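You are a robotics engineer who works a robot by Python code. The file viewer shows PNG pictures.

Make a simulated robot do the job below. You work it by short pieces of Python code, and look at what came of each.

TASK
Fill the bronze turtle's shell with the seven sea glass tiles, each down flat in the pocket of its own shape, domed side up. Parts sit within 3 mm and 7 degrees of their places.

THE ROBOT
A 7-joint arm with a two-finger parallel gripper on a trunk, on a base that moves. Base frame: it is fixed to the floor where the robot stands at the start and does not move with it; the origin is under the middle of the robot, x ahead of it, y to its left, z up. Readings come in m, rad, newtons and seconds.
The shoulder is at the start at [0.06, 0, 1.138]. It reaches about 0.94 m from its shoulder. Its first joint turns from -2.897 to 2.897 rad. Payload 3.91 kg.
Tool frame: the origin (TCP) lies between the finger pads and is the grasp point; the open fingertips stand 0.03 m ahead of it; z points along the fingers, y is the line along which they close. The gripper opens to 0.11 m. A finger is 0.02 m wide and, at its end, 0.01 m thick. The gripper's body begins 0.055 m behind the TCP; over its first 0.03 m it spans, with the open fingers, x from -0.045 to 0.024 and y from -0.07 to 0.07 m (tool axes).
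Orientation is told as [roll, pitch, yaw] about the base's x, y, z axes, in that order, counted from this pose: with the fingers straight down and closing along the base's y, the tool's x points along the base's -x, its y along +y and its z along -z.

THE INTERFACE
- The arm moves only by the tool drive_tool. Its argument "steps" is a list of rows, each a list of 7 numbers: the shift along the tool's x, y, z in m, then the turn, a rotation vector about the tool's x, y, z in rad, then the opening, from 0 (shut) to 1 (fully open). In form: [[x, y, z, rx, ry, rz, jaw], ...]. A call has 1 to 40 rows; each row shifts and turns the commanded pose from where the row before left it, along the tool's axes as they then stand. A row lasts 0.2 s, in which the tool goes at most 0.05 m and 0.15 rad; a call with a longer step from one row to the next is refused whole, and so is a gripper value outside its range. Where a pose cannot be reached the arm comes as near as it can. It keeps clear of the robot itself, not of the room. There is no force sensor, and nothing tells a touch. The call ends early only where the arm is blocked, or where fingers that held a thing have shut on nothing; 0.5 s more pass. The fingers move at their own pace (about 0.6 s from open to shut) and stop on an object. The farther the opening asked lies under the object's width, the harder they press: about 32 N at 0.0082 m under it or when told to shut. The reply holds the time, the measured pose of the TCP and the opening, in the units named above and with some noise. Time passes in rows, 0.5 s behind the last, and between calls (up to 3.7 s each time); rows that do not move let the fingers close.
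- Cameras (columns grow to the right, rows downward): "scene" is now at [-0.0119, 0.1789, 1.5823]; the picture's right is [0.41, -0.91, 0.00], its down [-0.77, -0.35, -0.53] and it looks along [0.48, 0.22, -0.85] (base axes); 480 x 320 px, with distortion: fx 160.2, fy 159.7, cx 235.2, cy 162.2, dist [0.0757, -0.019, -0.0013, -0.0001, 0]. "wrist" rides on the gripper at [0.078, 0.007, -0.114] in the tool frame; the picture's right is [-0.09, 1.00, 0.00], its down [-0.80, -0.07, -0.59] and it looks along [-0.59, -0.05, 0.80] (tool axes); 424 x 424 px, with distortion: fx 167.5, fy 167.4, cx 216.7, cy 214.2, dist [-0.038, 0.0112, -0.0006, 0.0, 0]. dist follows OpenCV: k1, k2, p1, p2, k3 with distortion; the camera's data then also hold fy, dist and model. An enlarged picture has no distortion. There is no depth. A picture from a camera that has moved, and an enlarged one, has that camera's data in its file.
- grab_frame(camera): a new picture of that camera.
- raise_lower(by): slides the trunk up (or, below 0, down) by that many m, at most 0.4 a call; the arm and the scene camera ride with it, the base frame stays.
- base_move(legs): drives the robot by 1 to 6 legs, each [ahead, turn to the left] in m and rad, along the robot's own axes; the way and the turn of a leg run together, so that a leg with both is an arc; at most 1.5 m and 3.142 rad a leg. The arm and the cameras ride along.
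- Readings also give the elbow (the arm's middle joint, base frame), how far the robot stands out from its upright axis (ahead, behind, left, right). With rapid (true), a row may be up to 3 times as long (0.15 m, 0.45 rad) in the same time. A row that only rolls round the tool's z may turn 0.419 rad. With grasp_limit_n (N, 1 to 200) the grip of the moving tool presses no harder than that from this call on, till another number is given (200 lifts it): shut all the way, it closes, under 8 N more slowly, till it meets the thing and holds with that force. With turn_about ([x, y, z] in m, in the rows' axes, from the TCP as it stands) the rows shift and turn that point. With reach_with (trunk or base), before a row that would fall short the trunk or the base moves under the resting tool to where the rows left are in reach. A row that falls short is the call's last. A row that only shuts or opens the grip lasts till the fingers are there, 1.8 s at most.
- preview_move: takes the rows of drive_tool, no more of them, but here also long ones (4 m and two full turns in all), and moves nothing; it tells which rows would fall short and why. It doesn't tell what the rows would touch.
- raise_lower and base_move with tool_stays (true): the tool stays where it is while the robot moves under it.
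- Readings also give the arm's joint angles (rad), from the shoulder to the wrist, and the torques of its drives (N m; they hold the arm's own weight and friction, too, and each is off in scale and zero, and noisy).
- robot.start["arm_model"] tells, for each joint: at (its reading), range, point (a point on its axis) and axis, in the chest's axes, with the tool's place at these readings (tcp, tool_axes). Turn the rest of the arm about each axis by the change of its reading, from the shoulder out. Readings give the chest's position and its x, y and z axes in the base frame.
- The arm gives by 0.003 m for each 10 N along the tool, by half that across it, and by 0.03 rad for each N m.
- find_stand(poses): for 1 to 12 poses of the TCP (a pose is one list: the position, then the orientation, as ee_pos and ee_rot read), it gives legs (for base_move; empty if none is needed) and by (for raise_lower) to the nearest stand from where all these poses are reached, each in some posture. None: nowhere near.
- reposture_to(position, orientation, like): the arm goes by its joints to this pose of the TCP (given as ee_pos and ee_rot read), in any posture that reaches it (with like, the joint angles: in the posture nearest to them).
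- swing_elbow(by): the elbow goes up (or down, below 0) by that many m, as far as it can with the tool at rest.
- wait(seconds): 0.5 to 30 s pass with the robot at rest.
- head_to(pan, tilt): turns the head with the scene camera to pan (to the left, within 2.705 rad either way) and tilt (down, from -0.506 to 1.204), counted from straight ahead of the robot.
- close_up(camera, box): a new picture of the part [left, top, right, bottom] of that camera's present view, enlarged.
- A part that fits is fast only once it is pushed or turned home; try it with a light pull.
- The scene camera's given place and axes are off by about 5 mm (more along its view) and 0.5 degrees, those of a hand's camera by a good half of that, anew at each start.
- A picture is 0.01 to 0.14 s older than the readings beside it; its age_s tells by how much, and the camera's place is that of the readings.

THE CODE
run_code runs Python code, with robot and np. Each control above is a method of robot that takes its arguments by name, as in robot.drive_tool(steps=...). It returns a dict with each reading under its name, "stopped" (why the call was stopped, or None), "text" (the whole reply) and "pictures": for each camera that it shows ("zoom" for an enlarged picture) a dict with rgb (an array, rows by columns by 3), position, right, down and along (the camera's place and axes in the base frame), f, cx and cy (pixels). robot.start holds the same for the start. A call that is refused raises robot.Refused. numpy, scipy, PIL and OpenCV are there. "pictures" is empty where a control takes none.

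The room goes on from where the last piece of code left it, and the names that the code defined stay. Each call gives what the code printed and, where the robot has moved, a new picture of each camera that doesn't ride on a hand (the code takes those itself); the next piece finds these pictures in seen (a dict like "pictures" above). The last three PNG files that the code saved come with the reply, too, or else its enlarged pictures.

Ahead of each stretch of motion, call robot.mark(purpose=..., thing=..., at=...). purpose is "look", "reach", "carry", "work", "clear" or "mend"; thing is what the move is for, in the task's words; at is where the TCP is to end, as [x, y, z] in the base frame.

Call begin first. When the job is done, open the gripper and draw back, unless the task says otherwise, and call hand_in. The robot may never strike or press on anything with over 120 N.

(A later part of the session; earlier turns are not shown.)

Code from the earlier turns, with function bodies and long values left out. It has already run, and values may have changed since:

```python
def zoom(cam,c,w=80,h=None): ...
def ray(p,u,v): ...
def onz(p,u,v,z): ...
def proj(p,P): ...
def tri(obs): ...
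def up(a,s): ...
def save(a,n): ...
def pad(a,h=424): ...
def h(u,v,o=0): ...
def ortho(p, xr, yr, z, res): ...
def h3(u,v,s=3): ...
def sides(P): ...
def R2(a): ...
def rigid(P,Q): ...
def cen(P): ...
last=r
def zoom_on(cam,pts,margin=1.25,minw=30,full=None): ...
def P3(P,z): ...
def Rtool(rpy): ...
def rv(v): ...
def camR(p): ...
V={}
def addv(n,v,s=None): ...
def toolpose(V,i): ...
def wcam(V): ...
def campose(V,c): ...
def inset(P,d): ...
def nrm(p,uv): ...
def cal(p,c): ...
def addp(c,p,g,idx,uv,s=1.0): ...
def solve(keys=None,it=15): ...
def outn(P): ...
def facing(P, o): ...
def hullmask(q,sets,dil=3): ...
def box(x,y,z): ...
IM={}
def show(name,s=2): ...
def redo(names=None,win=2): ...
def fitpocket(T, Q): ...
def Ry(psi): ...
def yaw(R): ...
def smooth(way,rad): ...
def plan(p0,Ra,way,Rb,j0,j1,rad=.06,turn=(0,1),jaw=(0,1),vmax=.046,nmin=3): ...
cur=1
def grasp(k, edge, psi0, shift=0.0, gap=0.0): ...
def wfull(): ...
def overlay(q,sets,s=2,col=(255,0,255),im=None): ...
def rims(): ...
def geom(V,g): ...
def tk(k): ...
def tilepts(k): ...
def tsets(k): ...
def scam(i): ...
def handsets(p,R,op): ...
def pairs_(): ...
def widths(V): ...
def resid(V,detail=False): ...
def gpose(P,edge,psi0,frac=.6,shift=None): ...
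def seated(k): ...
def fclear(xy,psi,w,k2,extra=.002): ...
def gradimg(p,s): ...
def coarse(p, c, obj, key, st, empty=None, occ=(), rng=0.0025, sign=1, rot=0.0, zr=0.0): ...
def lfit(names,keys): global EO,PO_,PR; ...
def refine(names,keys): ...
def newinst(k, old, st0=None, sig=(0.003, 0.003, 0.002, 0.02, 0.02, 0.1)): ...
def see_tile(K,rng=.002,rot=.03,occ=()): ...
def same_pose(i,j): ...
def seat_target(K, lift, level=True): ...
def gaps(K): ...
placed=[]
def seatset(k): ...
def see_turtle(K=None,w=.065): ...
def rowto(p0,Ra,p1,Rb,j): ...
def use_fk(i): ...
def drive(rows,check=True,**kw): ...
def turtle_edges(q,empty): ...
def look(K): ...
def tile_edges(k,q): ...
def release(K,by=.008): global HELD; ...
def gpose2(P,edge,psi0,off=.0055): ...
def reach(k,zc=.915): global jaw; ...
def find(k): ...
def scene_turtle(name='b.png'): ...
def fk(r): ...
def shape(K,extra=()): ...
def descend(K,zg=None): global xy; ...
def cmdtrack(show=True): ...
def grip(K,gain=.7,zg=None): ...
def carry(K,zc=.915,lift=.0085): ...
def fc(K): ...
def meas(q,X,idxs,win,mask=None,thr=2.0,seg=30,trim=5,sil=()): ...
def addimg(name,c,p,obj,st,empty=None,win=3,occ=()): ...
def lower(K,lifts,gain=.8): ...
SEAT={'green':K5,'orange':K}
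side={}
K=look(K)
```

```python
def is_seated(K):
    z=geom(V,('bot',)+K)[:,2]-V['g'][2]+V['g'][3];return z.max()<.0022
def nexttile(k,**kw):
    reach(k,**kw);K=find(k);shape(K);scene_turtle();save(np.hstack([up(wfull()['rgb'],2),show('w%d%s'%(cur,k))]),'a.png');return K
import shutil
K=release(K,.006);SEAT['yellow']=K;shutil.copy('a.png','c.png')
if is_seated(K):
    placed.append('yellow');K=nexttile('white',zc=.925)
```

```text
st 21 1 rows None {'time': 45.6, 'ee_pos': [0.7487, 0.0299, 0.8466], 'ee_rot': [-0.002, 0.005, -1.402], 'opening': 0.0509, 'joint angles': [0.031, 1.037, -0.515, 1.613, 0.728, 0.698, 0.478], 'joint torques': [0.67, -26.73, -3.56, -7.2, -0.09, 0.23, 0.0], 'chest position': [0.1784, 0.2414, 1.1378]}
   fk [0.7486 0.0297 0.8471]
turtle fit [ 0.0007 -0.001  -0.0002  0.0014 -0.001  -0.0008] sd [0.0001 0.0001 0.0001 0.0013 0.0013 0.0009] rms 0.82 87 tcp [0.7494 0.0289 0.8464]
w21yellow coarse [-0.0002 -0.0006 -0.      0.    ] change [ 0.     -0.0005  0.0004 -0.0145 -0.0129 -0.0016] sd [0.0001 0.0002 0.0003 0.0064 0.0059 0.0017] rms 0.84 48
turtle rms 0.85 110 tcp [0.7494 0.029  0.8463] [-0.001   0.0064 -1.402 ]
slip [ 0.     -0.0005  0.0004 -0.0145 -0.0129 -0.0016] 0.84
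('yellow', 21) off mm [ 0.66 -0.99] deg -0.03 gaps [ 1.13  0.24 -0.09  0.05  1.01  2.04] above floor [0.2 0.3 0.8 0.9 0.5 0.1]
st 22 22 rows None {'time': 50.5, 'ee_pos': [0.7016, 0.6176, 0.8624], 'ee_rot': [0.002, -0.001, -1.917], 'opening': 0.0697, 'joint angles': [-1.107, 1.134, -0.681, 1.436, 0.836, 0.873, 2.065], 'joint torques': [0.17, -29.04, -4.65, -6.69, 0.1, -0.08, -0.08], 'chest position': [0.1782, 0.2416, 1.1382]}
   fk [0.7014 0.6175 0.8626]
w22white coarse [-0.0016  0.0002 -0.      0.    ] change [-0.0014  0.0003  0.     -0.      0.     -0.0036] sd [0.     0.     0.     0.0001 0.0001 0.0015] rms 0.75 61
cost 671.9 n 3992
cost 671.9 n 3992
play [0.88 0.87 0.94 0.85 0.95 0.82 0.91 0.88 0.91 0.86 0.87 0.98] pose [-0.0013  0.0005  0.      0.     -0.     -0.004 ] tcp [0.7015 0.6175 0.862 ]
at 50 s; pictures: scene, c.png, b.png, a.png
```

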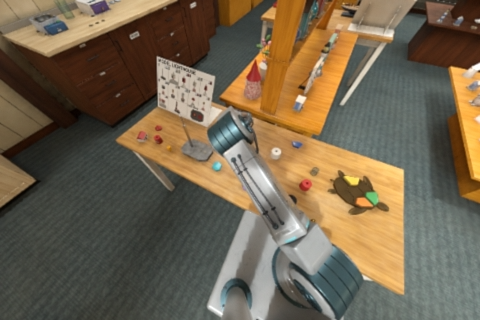

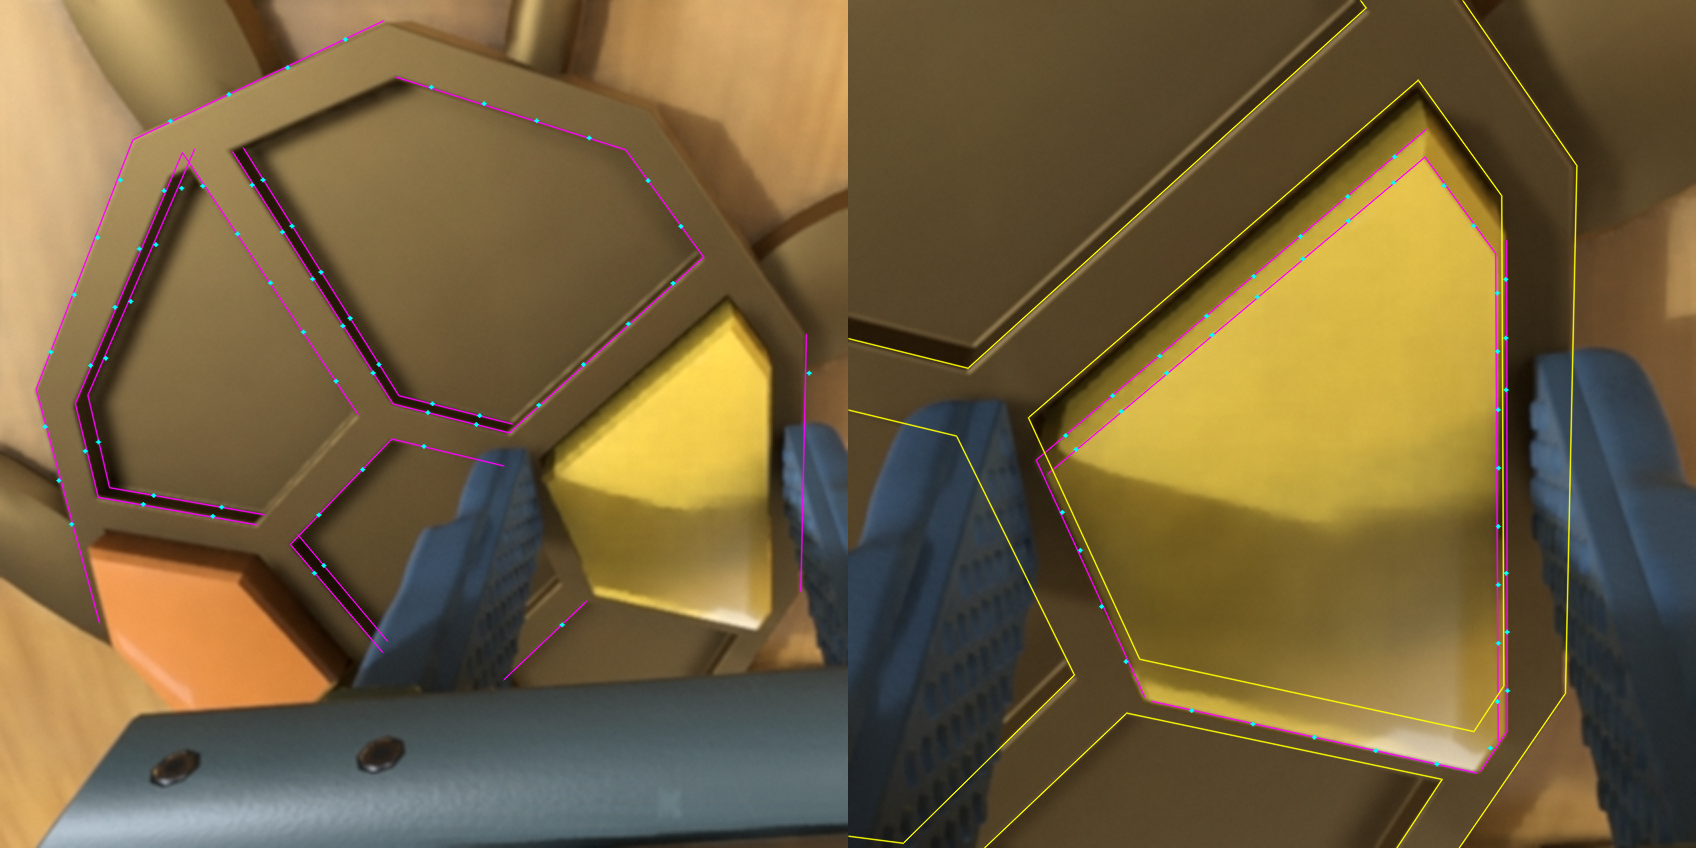

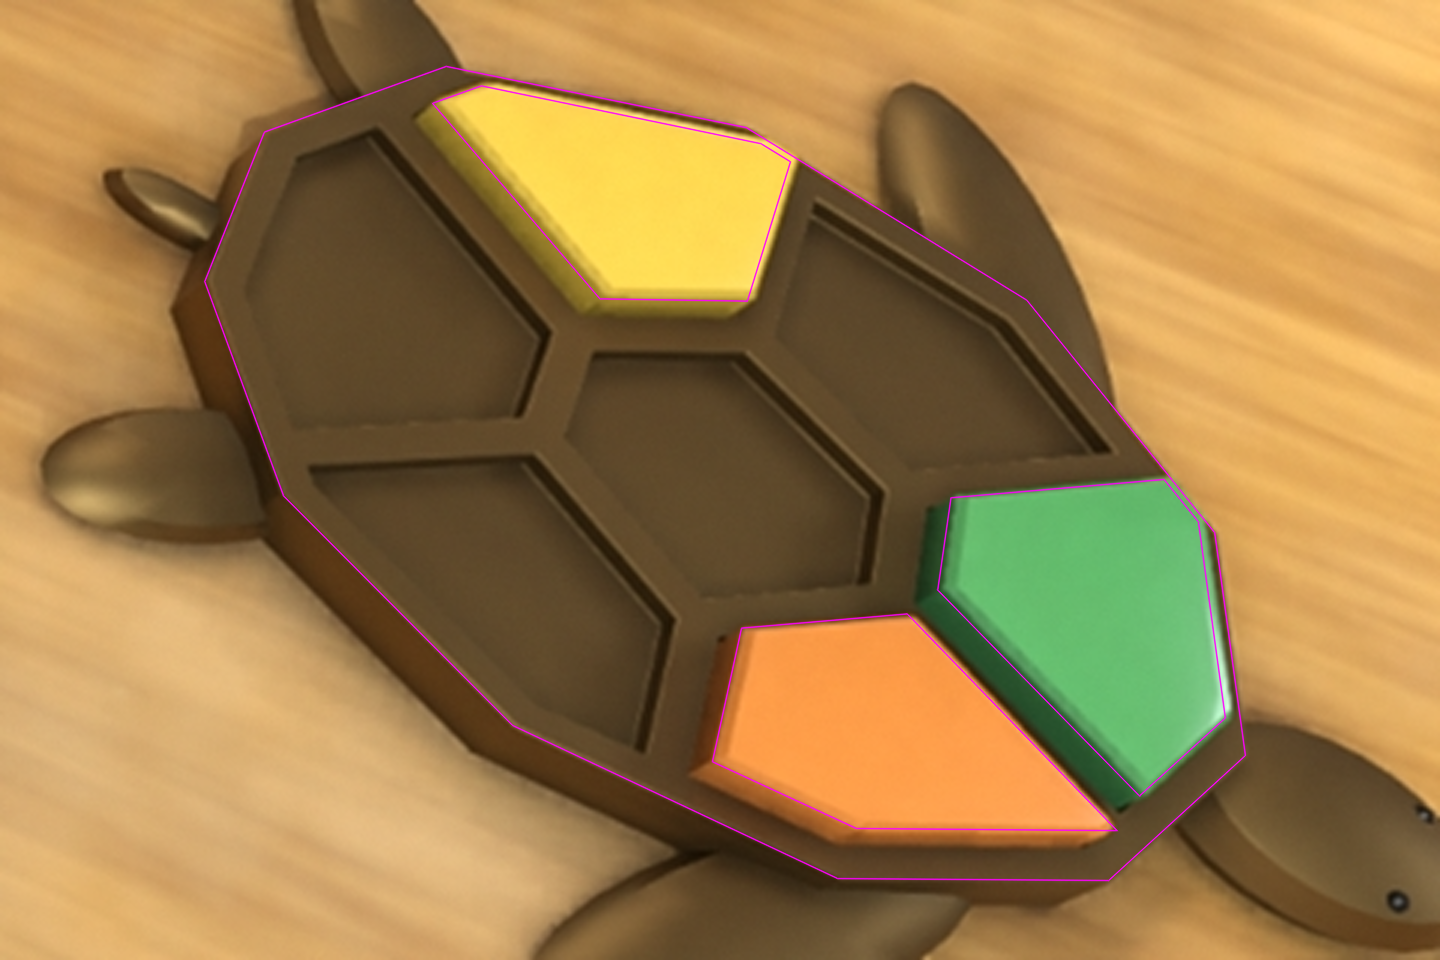

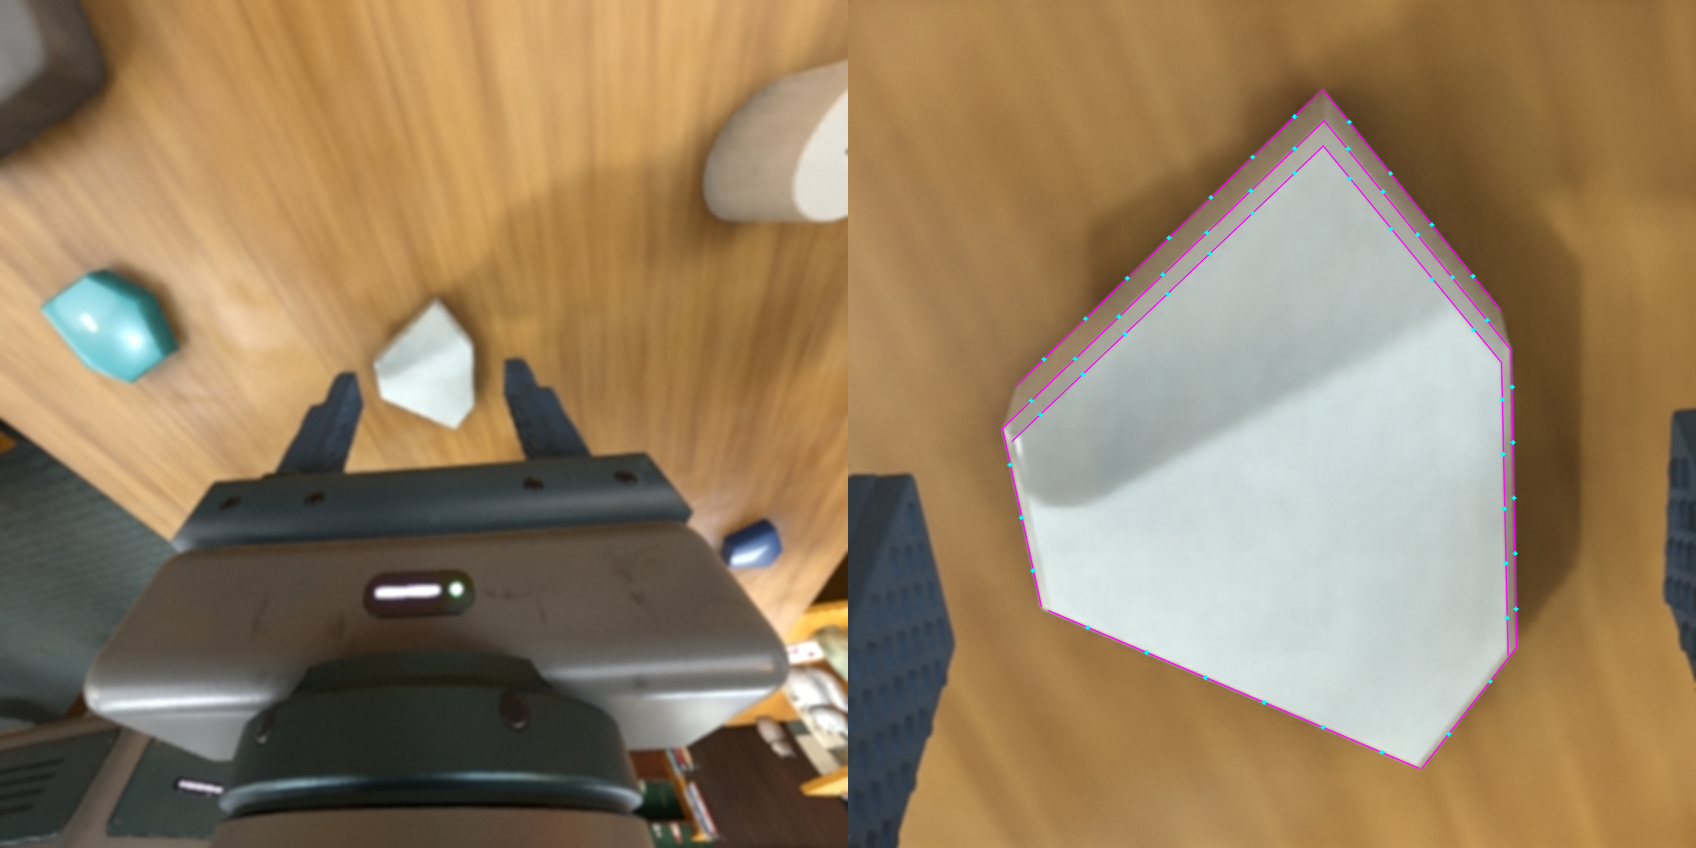

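```python
side['teal2']=(cur,zoom_on('wrist',tilepts('teal'),full=wfull(),minw=60))
descend(K);K=grip(K)
```

```text
[0.6972 0.6176] -109.93061546161104 0.05390733851049551
st 23 3 rows None {'time': 51.4, 'ee_pos': [0.6975, 0.6179, 0.8384], 'ee_rot': [-0.003, 0.004, -1.916], 'opening': 0.0697, 'joint angles': [-1.094, 1.164, -0.651, 1.44, 0.859, 0.833, 2.049], 'joint torques': [0.13, -29.24, -4.19, -6.26, 0.09, -0.06, -0.03], 'chest position': [0.1784, 0.2416, 1.1382]}
   fk [0.6975 0.6163 0.839 ]
rms (np.float64(0.3815274193853074), 60)
cost 675.6 n 4052
cost 675.6 n 4052
play [0.87 0.86 0.95 0.84 0.95 0.81 0.92 0.87 0.91 0.85 0.88 0.99] pose [-0.001   0.0002  0.      0.     -0.     -0.0033] tcp [0.6972 0.6168 0.8385]
trim [ 0.0002  0.0004 -0.0012] w 0.05393385598644832
st 24 1 rows None {'time': 52.5, 'ee_pos': [0.6977, 0.6193, 0.8375], 'ee_rot': [-0.003, 0.004, -1.916], 'opening': 0.0547, 'joint angles': [-1.096, 1.168, -0.649, 1.436, 0.857, 0.833, 2.053], 'joint torques': [0.03, -28.28, -4.49, -7.05, 0.07, 0.28, 0.02], 'chest position': [0.1783, 0.2417, 1.1382]}
   fk [0.6963 0.618  0.8371]
w24white coarse [-0.0011  0.001  -0.      0.    ] change [-0.0011  0.001  -0.      0.     -0.      0.0019] sd [0.     0.     0.     0.0001 0.0001 0.0015] rms 0.57 50
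(np.float64(0.3300320756685891), 56) tcp [0.696  0.6186 0.8371]
at 53 s; pictures: scene, a.png, b.png
```

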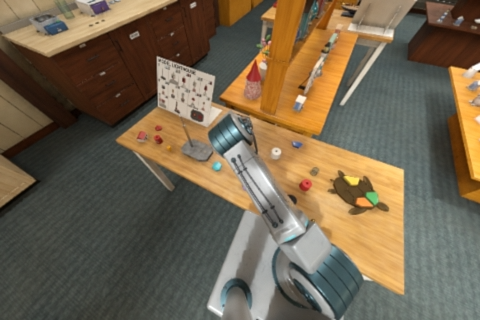

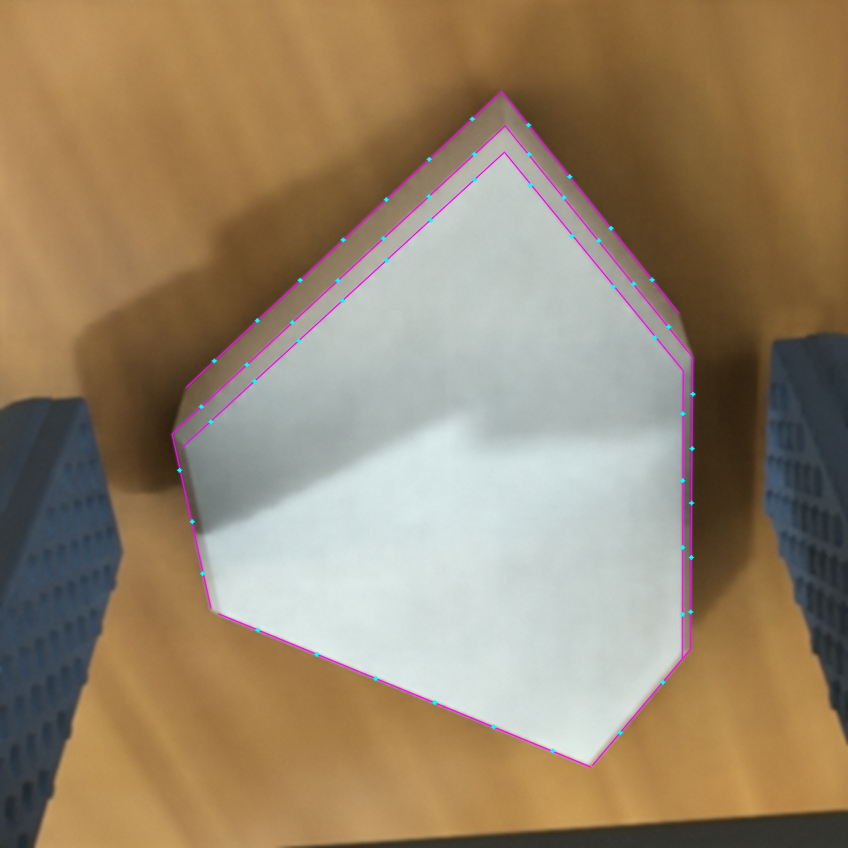

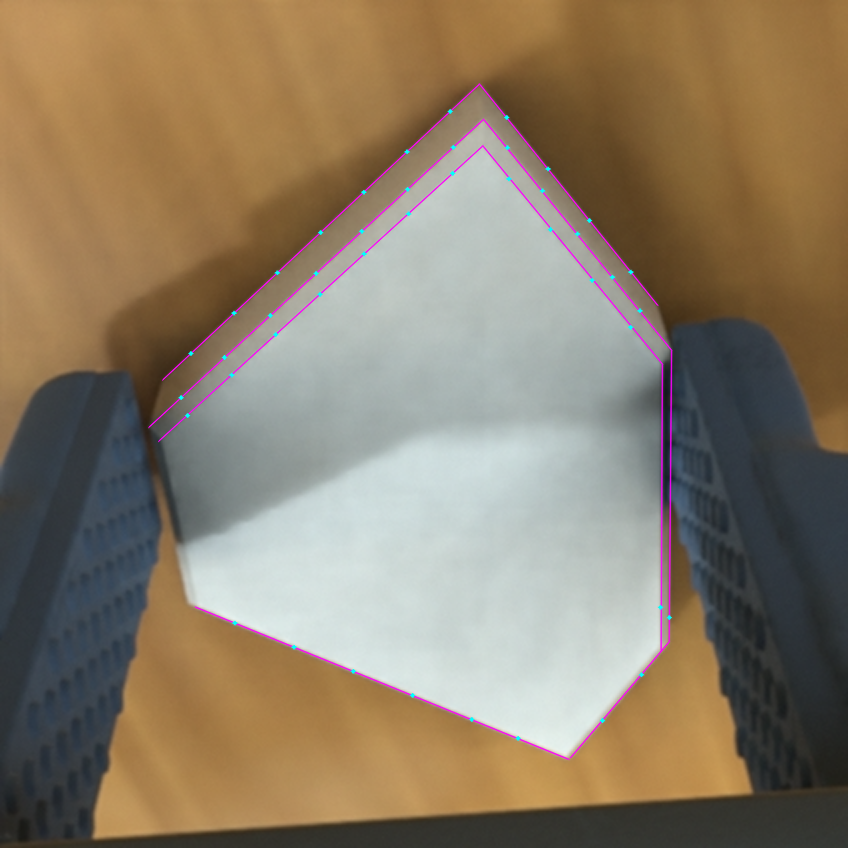

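```python
old=IM['w24white'][1];n=see_tile(K);save(np.hstack([up(old['rgb'],2),show(n)]),'a.png')
```

```text
w24white coarse [ 0.0001  0.0001 -0.      0.    ] change [-0.0012  0.0008 -0.      0.     -0.      0.0021] sd [0.     0.     0.     0.0001 0.0001 0.0014] rms 0.29 50
at 53 s; pictures: a.png
```

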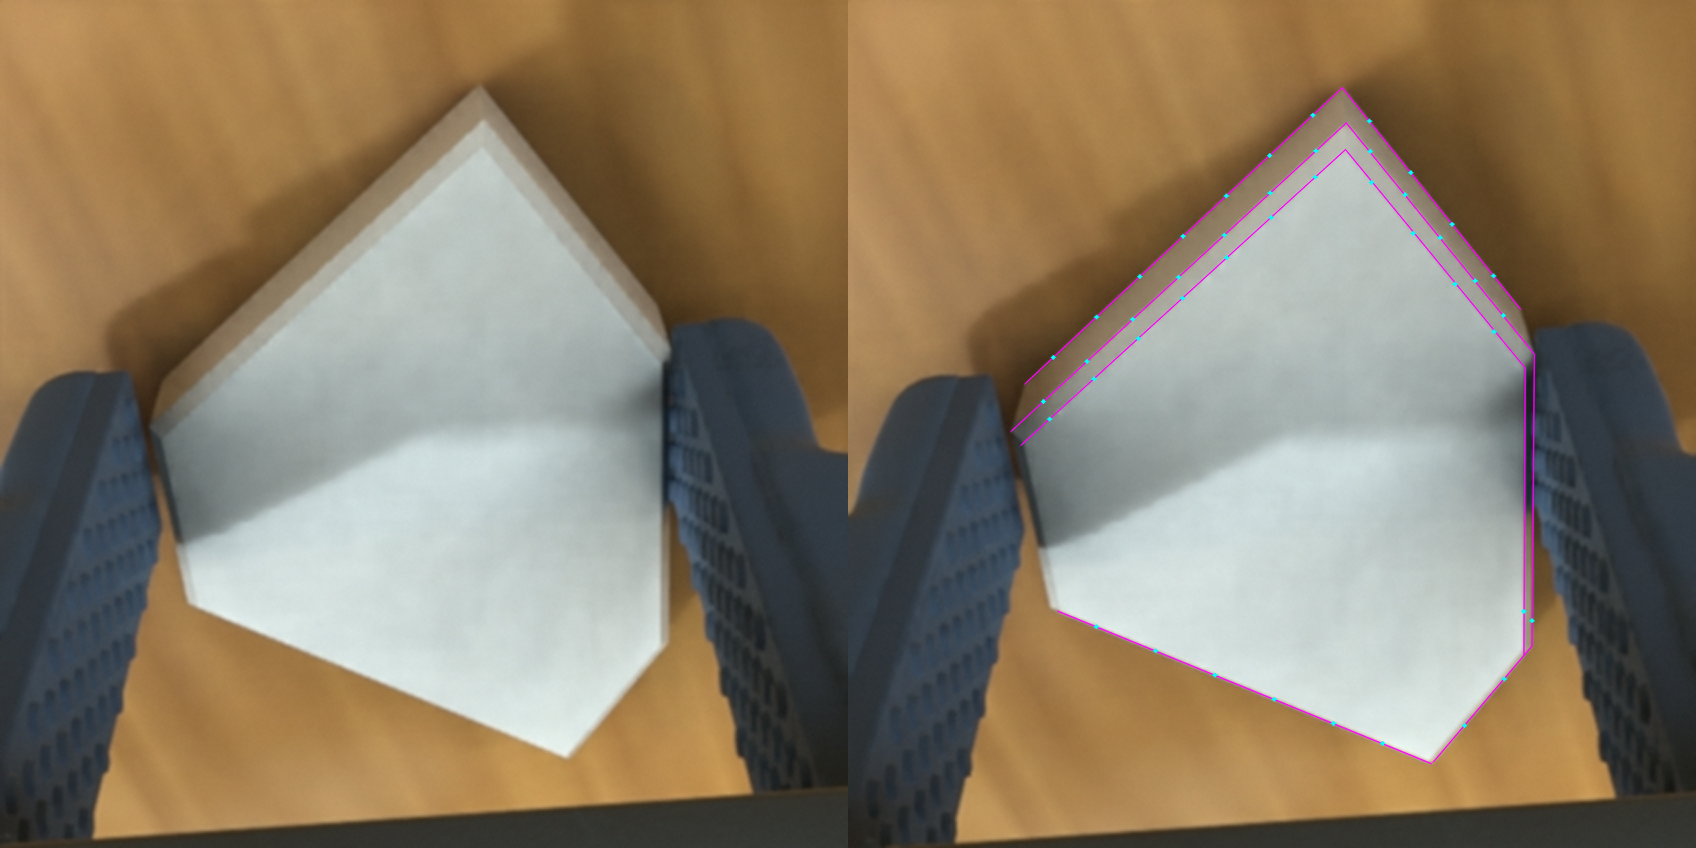

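```python
K=grip(K,gain=0)
if last['opening']<.0539:
    carry(K,zc=.925,lift=.009);K=look(K);fc(K)
```

```text
trim [ 0. -0. -0.] w 0.053933855986388606
st 25 1 rows None {'time': 53.0, 'ee_pos': [0.6972, 0.6189, 0.8375], 'ee_rot': [-0.005, 0.004, -1.916], 'opening': 0.0537, 'joint angles': [-1.096, 1.168, -0.649, 1.436, 0.857, 0.834, 2.051], 'joint torques': [0.78, -27.77, -3.99, -7.01, 0.09, 0.12, 0.02], 'chest position': [0.1783, 0.2416, 1.1382]}
   fk [0.6961 0.618  0.8371]
w25white coarse [-0.0004  0.0003 -0.      0.    ] change [-0.0005  0.0002 -0.      0.     -0.     -0.0014] sd [0.     0.     0.     0.0001 0.0001 0.0014] rms 0.35 51
(np.float64(0.2898915864812394), 57) tcp [0.696  0.6186 0.8373]
target [0.7067 0.0673 0.8561] -11.358659850274076
st 26 25 rows None {'time': 58.4, 'ee_pos': [0.708, 0.0677, 0.8557], 'ee_rot': [-0.009, 0.002, -0.197], 'opening': 0.0535, 'joint angles': [0.155, 0.874, -0.244, 1.829, 0.389, 0.483, -0.478], 'joint torques': [1.67, -25.3, -1.88, -7.03, 0.06, -0.09, -0.01], 'chest position': [0.1784, 0.2414, 1.1383]}
   fk [0.7073 0.0668 0.8562]
turtle fit [-0.0011 -0.0014  0.0003 -0.0004 -0.0015  0.0027] sd [0.0001 0.0001 0.0002 0.0014 0.0014 0.0009] rms 0.59 73 tcp [0.7069 0.0663 0.856 ]
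w26white coarse [ 0.0001  0.0001 -0.      0.    ] change [-0.0002  0.0001  0.0003  0.0037  0.0047  0.0008] sd [0.0001 0.0001 0.0002 0.0037 0.0033 0.0015] rms 0.37 50
turtle rms 0.6 95 tcp [0.7069 0.0663 0.856 ] [-0.0092  0.0003 -0.1939]
slip [-0.0002  0.0001  0.0003  0.0037  0.0047  0.0008] 0.37
('white', 26) off mm [ 0.09 -1.1 ] deg 0.3 gaps [ 1.87  1.42 -0.03 -0.27  0.32  2.  ] above floor [9.2 9.1 9.1 9.3 9.3 9.3]
finger room {'green': 61.5, 'orange': 39.8, 'yellow': 15.0} seat z 0.8468
at 58 s; pictures: scene, b.png, a.png
```

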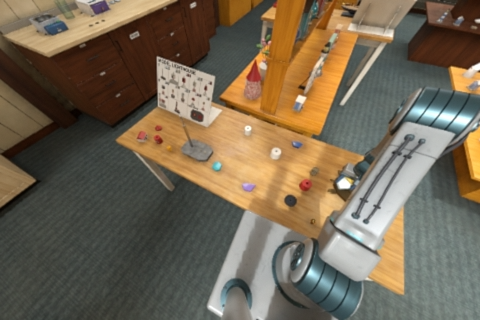

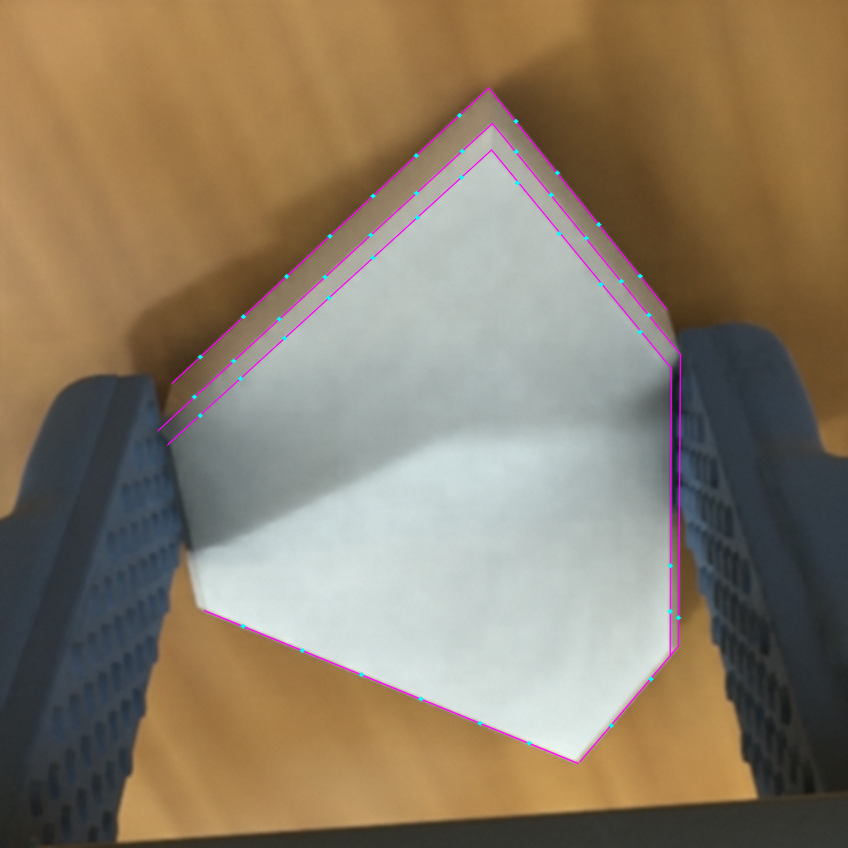

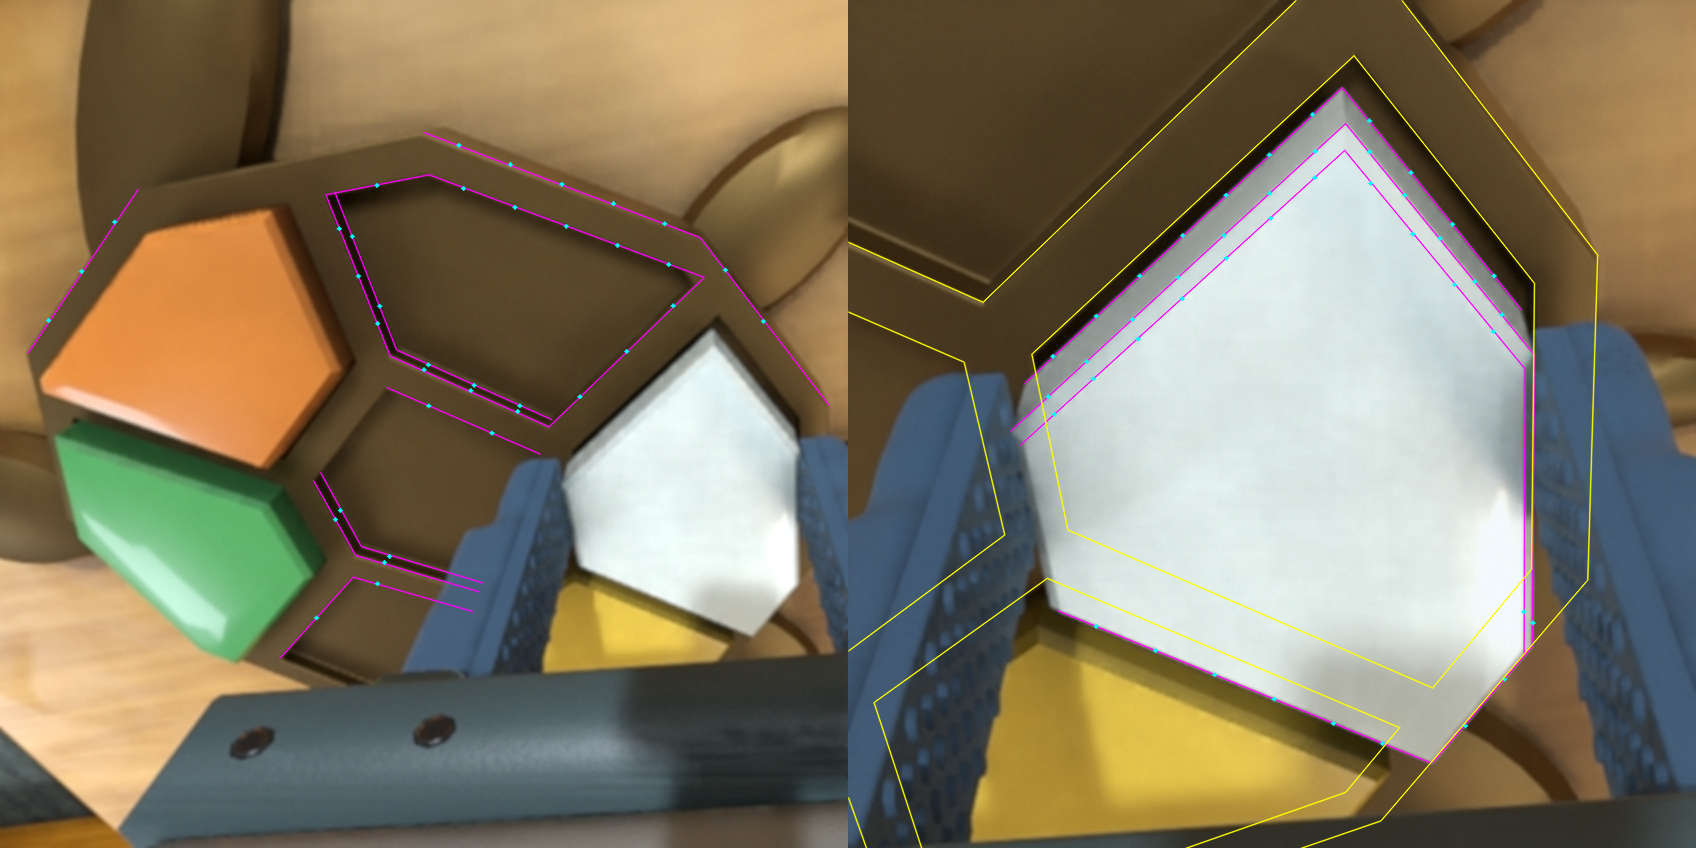

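```python
def mingap(K):
    B=geom(V,('bot',)+K);Q=V[('pk',K[0])];N=outn(Q);X=B[:,:2]
    return min(((Q-X)*N).sum(1).min(),((Q-np.roll(X,-1,0))*N).sum(1).min())
def height(K): return geom(V,('bot',)+K)[:,2].mean()-V['g'][2]+V['g'][3]
def insert(K):
    hh=height(K);lower(K,[max(min(hh-.0003,.0058),.005),.0036,.0019,.0007]);return look(K)
lower(K,[.0075,.0062]);K=look(K)
if mingap(K)>0: K=insert(K)
```

```text
st 27 2 rows None {'time': 59.2, 'ee_pos': [0.706, 0.067, 0.8519], 'ee_rot': [0.0, 0.006, -0.206], 'opening': 0.0535, 'joint angles': [0.162, 0.883, -0.239, 1.824, 0.396, 0.487, -0.476], 'joint torques': [0.65, -25.55, -1.57, -6.41, 0.04, -0.08, 0.01], 'chest position': [0.1783, 0.2415, 1.1383]}
   fk [0.7064 0.0669 0.8523]
aim [0.7068 0.0672 0.853 ]
turtle fit [ 0.0006 -0.      0.0003 -0.0006 -0.0005  0.0029] sd [0.0001 0.0001 0.0002 0.0014 0.0014 0.0009] rms 0.6 70 tcp [0.7066 0.067  0.8522]
w27white coarse [ 0.0001  0.0001 -0.      0.    ] change [-0.      0.      0.0001  0.0004 -0.0017 -0.0001] sd [0.0001 0.0001 0.0002 0.0036 0.0032 0.0015] rms 0.27 50
turtle rms 0.64 86 tcp [0.7065 0.0669 0.8522] [-0.0007  0.0053 -0.2026]
slip [-0.      0.      0.0001  0.0004 -0.0017 -0.0001] 0.27
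('white', 27) off mm [-0.38 -0.18] deg -0.21 gaps [1.06 1.27 1.   0.56 0.47 0.71] above floor [5.8 5.5 5.4 5.3 5.4 5.8]
st 28 4 rows None {'time': 60.2, 'ee_pos': [0.707, 0.0673, 0.8489], 'ee_rot': [-0.001, 0.007, -0.196], 'opening': 0.0535, 'joint angles': [0.164, 0.89, -0.234, 1.822, 0.394, 0.48, -0.483], 'joint torques': [0.83, -25.4, -1.7, -6.61, 0.14, -0.11, -0.01], 'chest position': [0.1786, 0.2431, 1.1387]}
   fk [0.7067 0.0676 0.8489]
aim [0.7068 0.0671 0.8474]
turtle fit [-0.0002 -0.0001 -0.0002 -0.0004 -0.0012  0.0023] sd [0.0001 0.0001 0.0002 0.0014 0.0014 0.0009] rms 0.63 71 tcp [0.7068 0.0672 0.8487]
w28white coarse [ 0.0001  0.0001 -0.      0.    ] change [ 0.      0.     -0.      0.0024  0.0013  0.0005] sd [0.0002 0.0001 0.0002 0.0044 0.0044 0.0017] rms 0.28 38
turtle rms 0.68 86 tcp [0.7068 0.0671 0.8485] [-0.0018  0.0061 -0.1936]
slip [ 0.      0.     -0.      0.0024  0.0013  0.0005] 0.28
('white', 28) off mm [-0.18  0.06] deg 0.33 gaps [0.78 0.82 0.96 0.8  0.58 0.86] above floor [2.1 1.8 1.6 1.5 1.7 2.2]
at 60 s; pictures: scene, a.png
```

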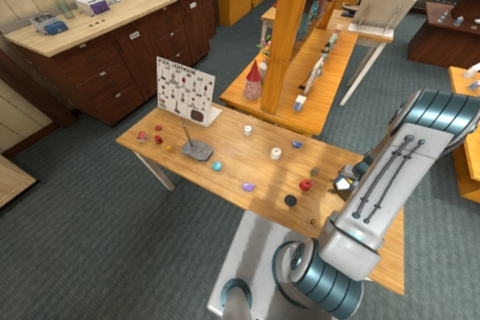

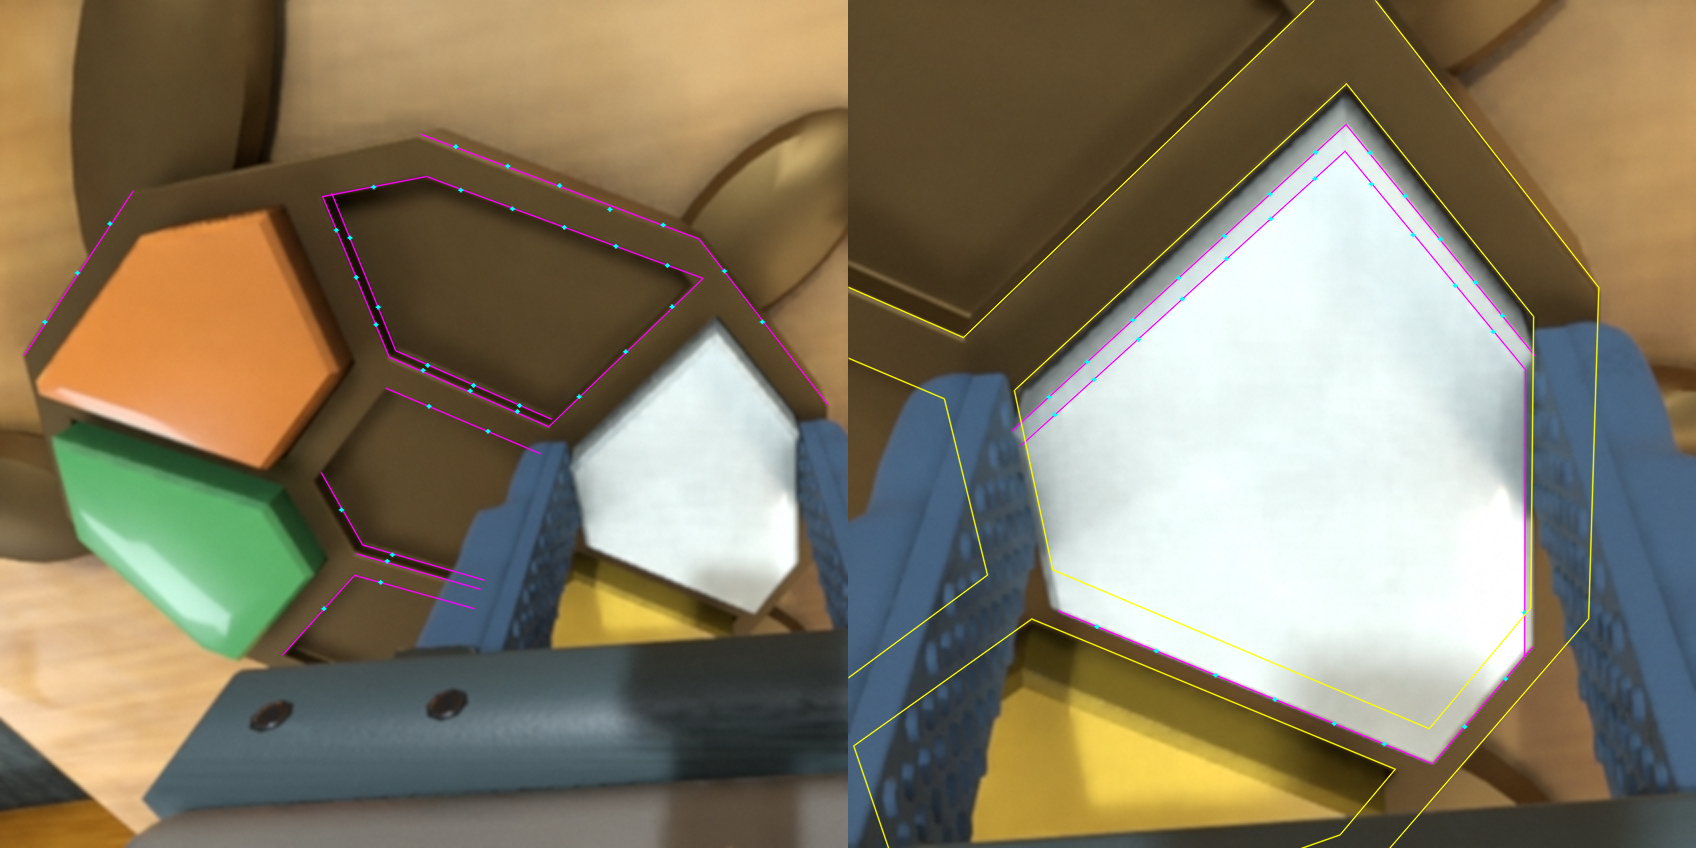

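```python
K=release(K,.006);SEAT['white']=K;shutil.copy('a.png','c.png')
if is_seated(K):
    placed.append('white');K=nexttile('purple')
```

```text
st 29 1 rows None {'time': 61.0, 'ee_pos': [0.7074, 0.0685, 0.8466], 'ee_rot': [-0.003, 0.007, -0.196], 'opening': 0.0595, 'joint angles': [0.164, 0.894, -0.234, 1.82, 0.394, 0.478, -0.483], 'joint torques': [-0.02, -25.76, -1.98, -6.43, 0.01, 0.12, -0.03], 'chest position': [0.1787, 0.243, 1.1386]}
   fk [0.7069 0.0673 0.8473]
turtle fit [-0.0004 -0.0012  0.0007 -0.0001 -0.0011  0.0023] sd [0.0001 0.0001 0.0002 0.0014 0.0014 0.0009] rms 0.59 70 tcp [0.707  0.0673 0.8473]
w29white coarse [ 0.0001 -0.0002 -0.      0.    ] change [-0.0001 -0.0001  0.001  -0.0044 -0.0043 -0.0011] sd [0.0002 0.0001 0.0003 0.0043 0.0052 0.0015] rms 0.36 46
turtle rms 0.6 88 tcp [0.707  0.0672 0.8472] [-0.003   0.006  -0.1934]
slip [-0.0001 -0.0001  0.001  -0.0044 -0.0043 -0.0011] 0.36
('white', 29) off mm [-0.08 -0.  ] deg 0.28 gaps [0.83 0.81 0.86 0.77 0.66 0.92] above floor [1.6 1.5 1.4 1.4 1.5 1.6]
st 30 18 rows None {'time': 65.0, 'ee_pos': [0.5126, 0.4911, 0.8617], 'ee_rot': [0.002, -0.005, -1.36], 'opening': 0.0595, 'joint angles': [-1.096, 0.744, -0.391, 2.272, 1.012, 0.304, 1.159], 'joint torques': [0.56, -21.41, -2.13, -3.57, 0.09, 0.02, 0.09], 'chest position': [0.1785, 0.2435, 1.1386]}
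   fk [0.5129 0.4904 0.8617]
w30purple coarse [-0.0019 -0.0002 -0.      0.    ] change [-0.0018 -0.      0.      0.      0.     -0.0034] sd [0.     0.     0.     0.0001 0.0001 0.0017] rms 0.91 53
cost 760.7 n 4763
cost 760.7 n 4763
play [0.87 0.79 0.96 0.93 0.75 1.01 0.73 0.91 0.91 0.83] pose [-0.0018  0.0001  0.      0.      0.     -0.003 ] tcp [0.513  0.4905 0.8614]
at 65 s; pictures: scene, c.png, b.png, a.png
```

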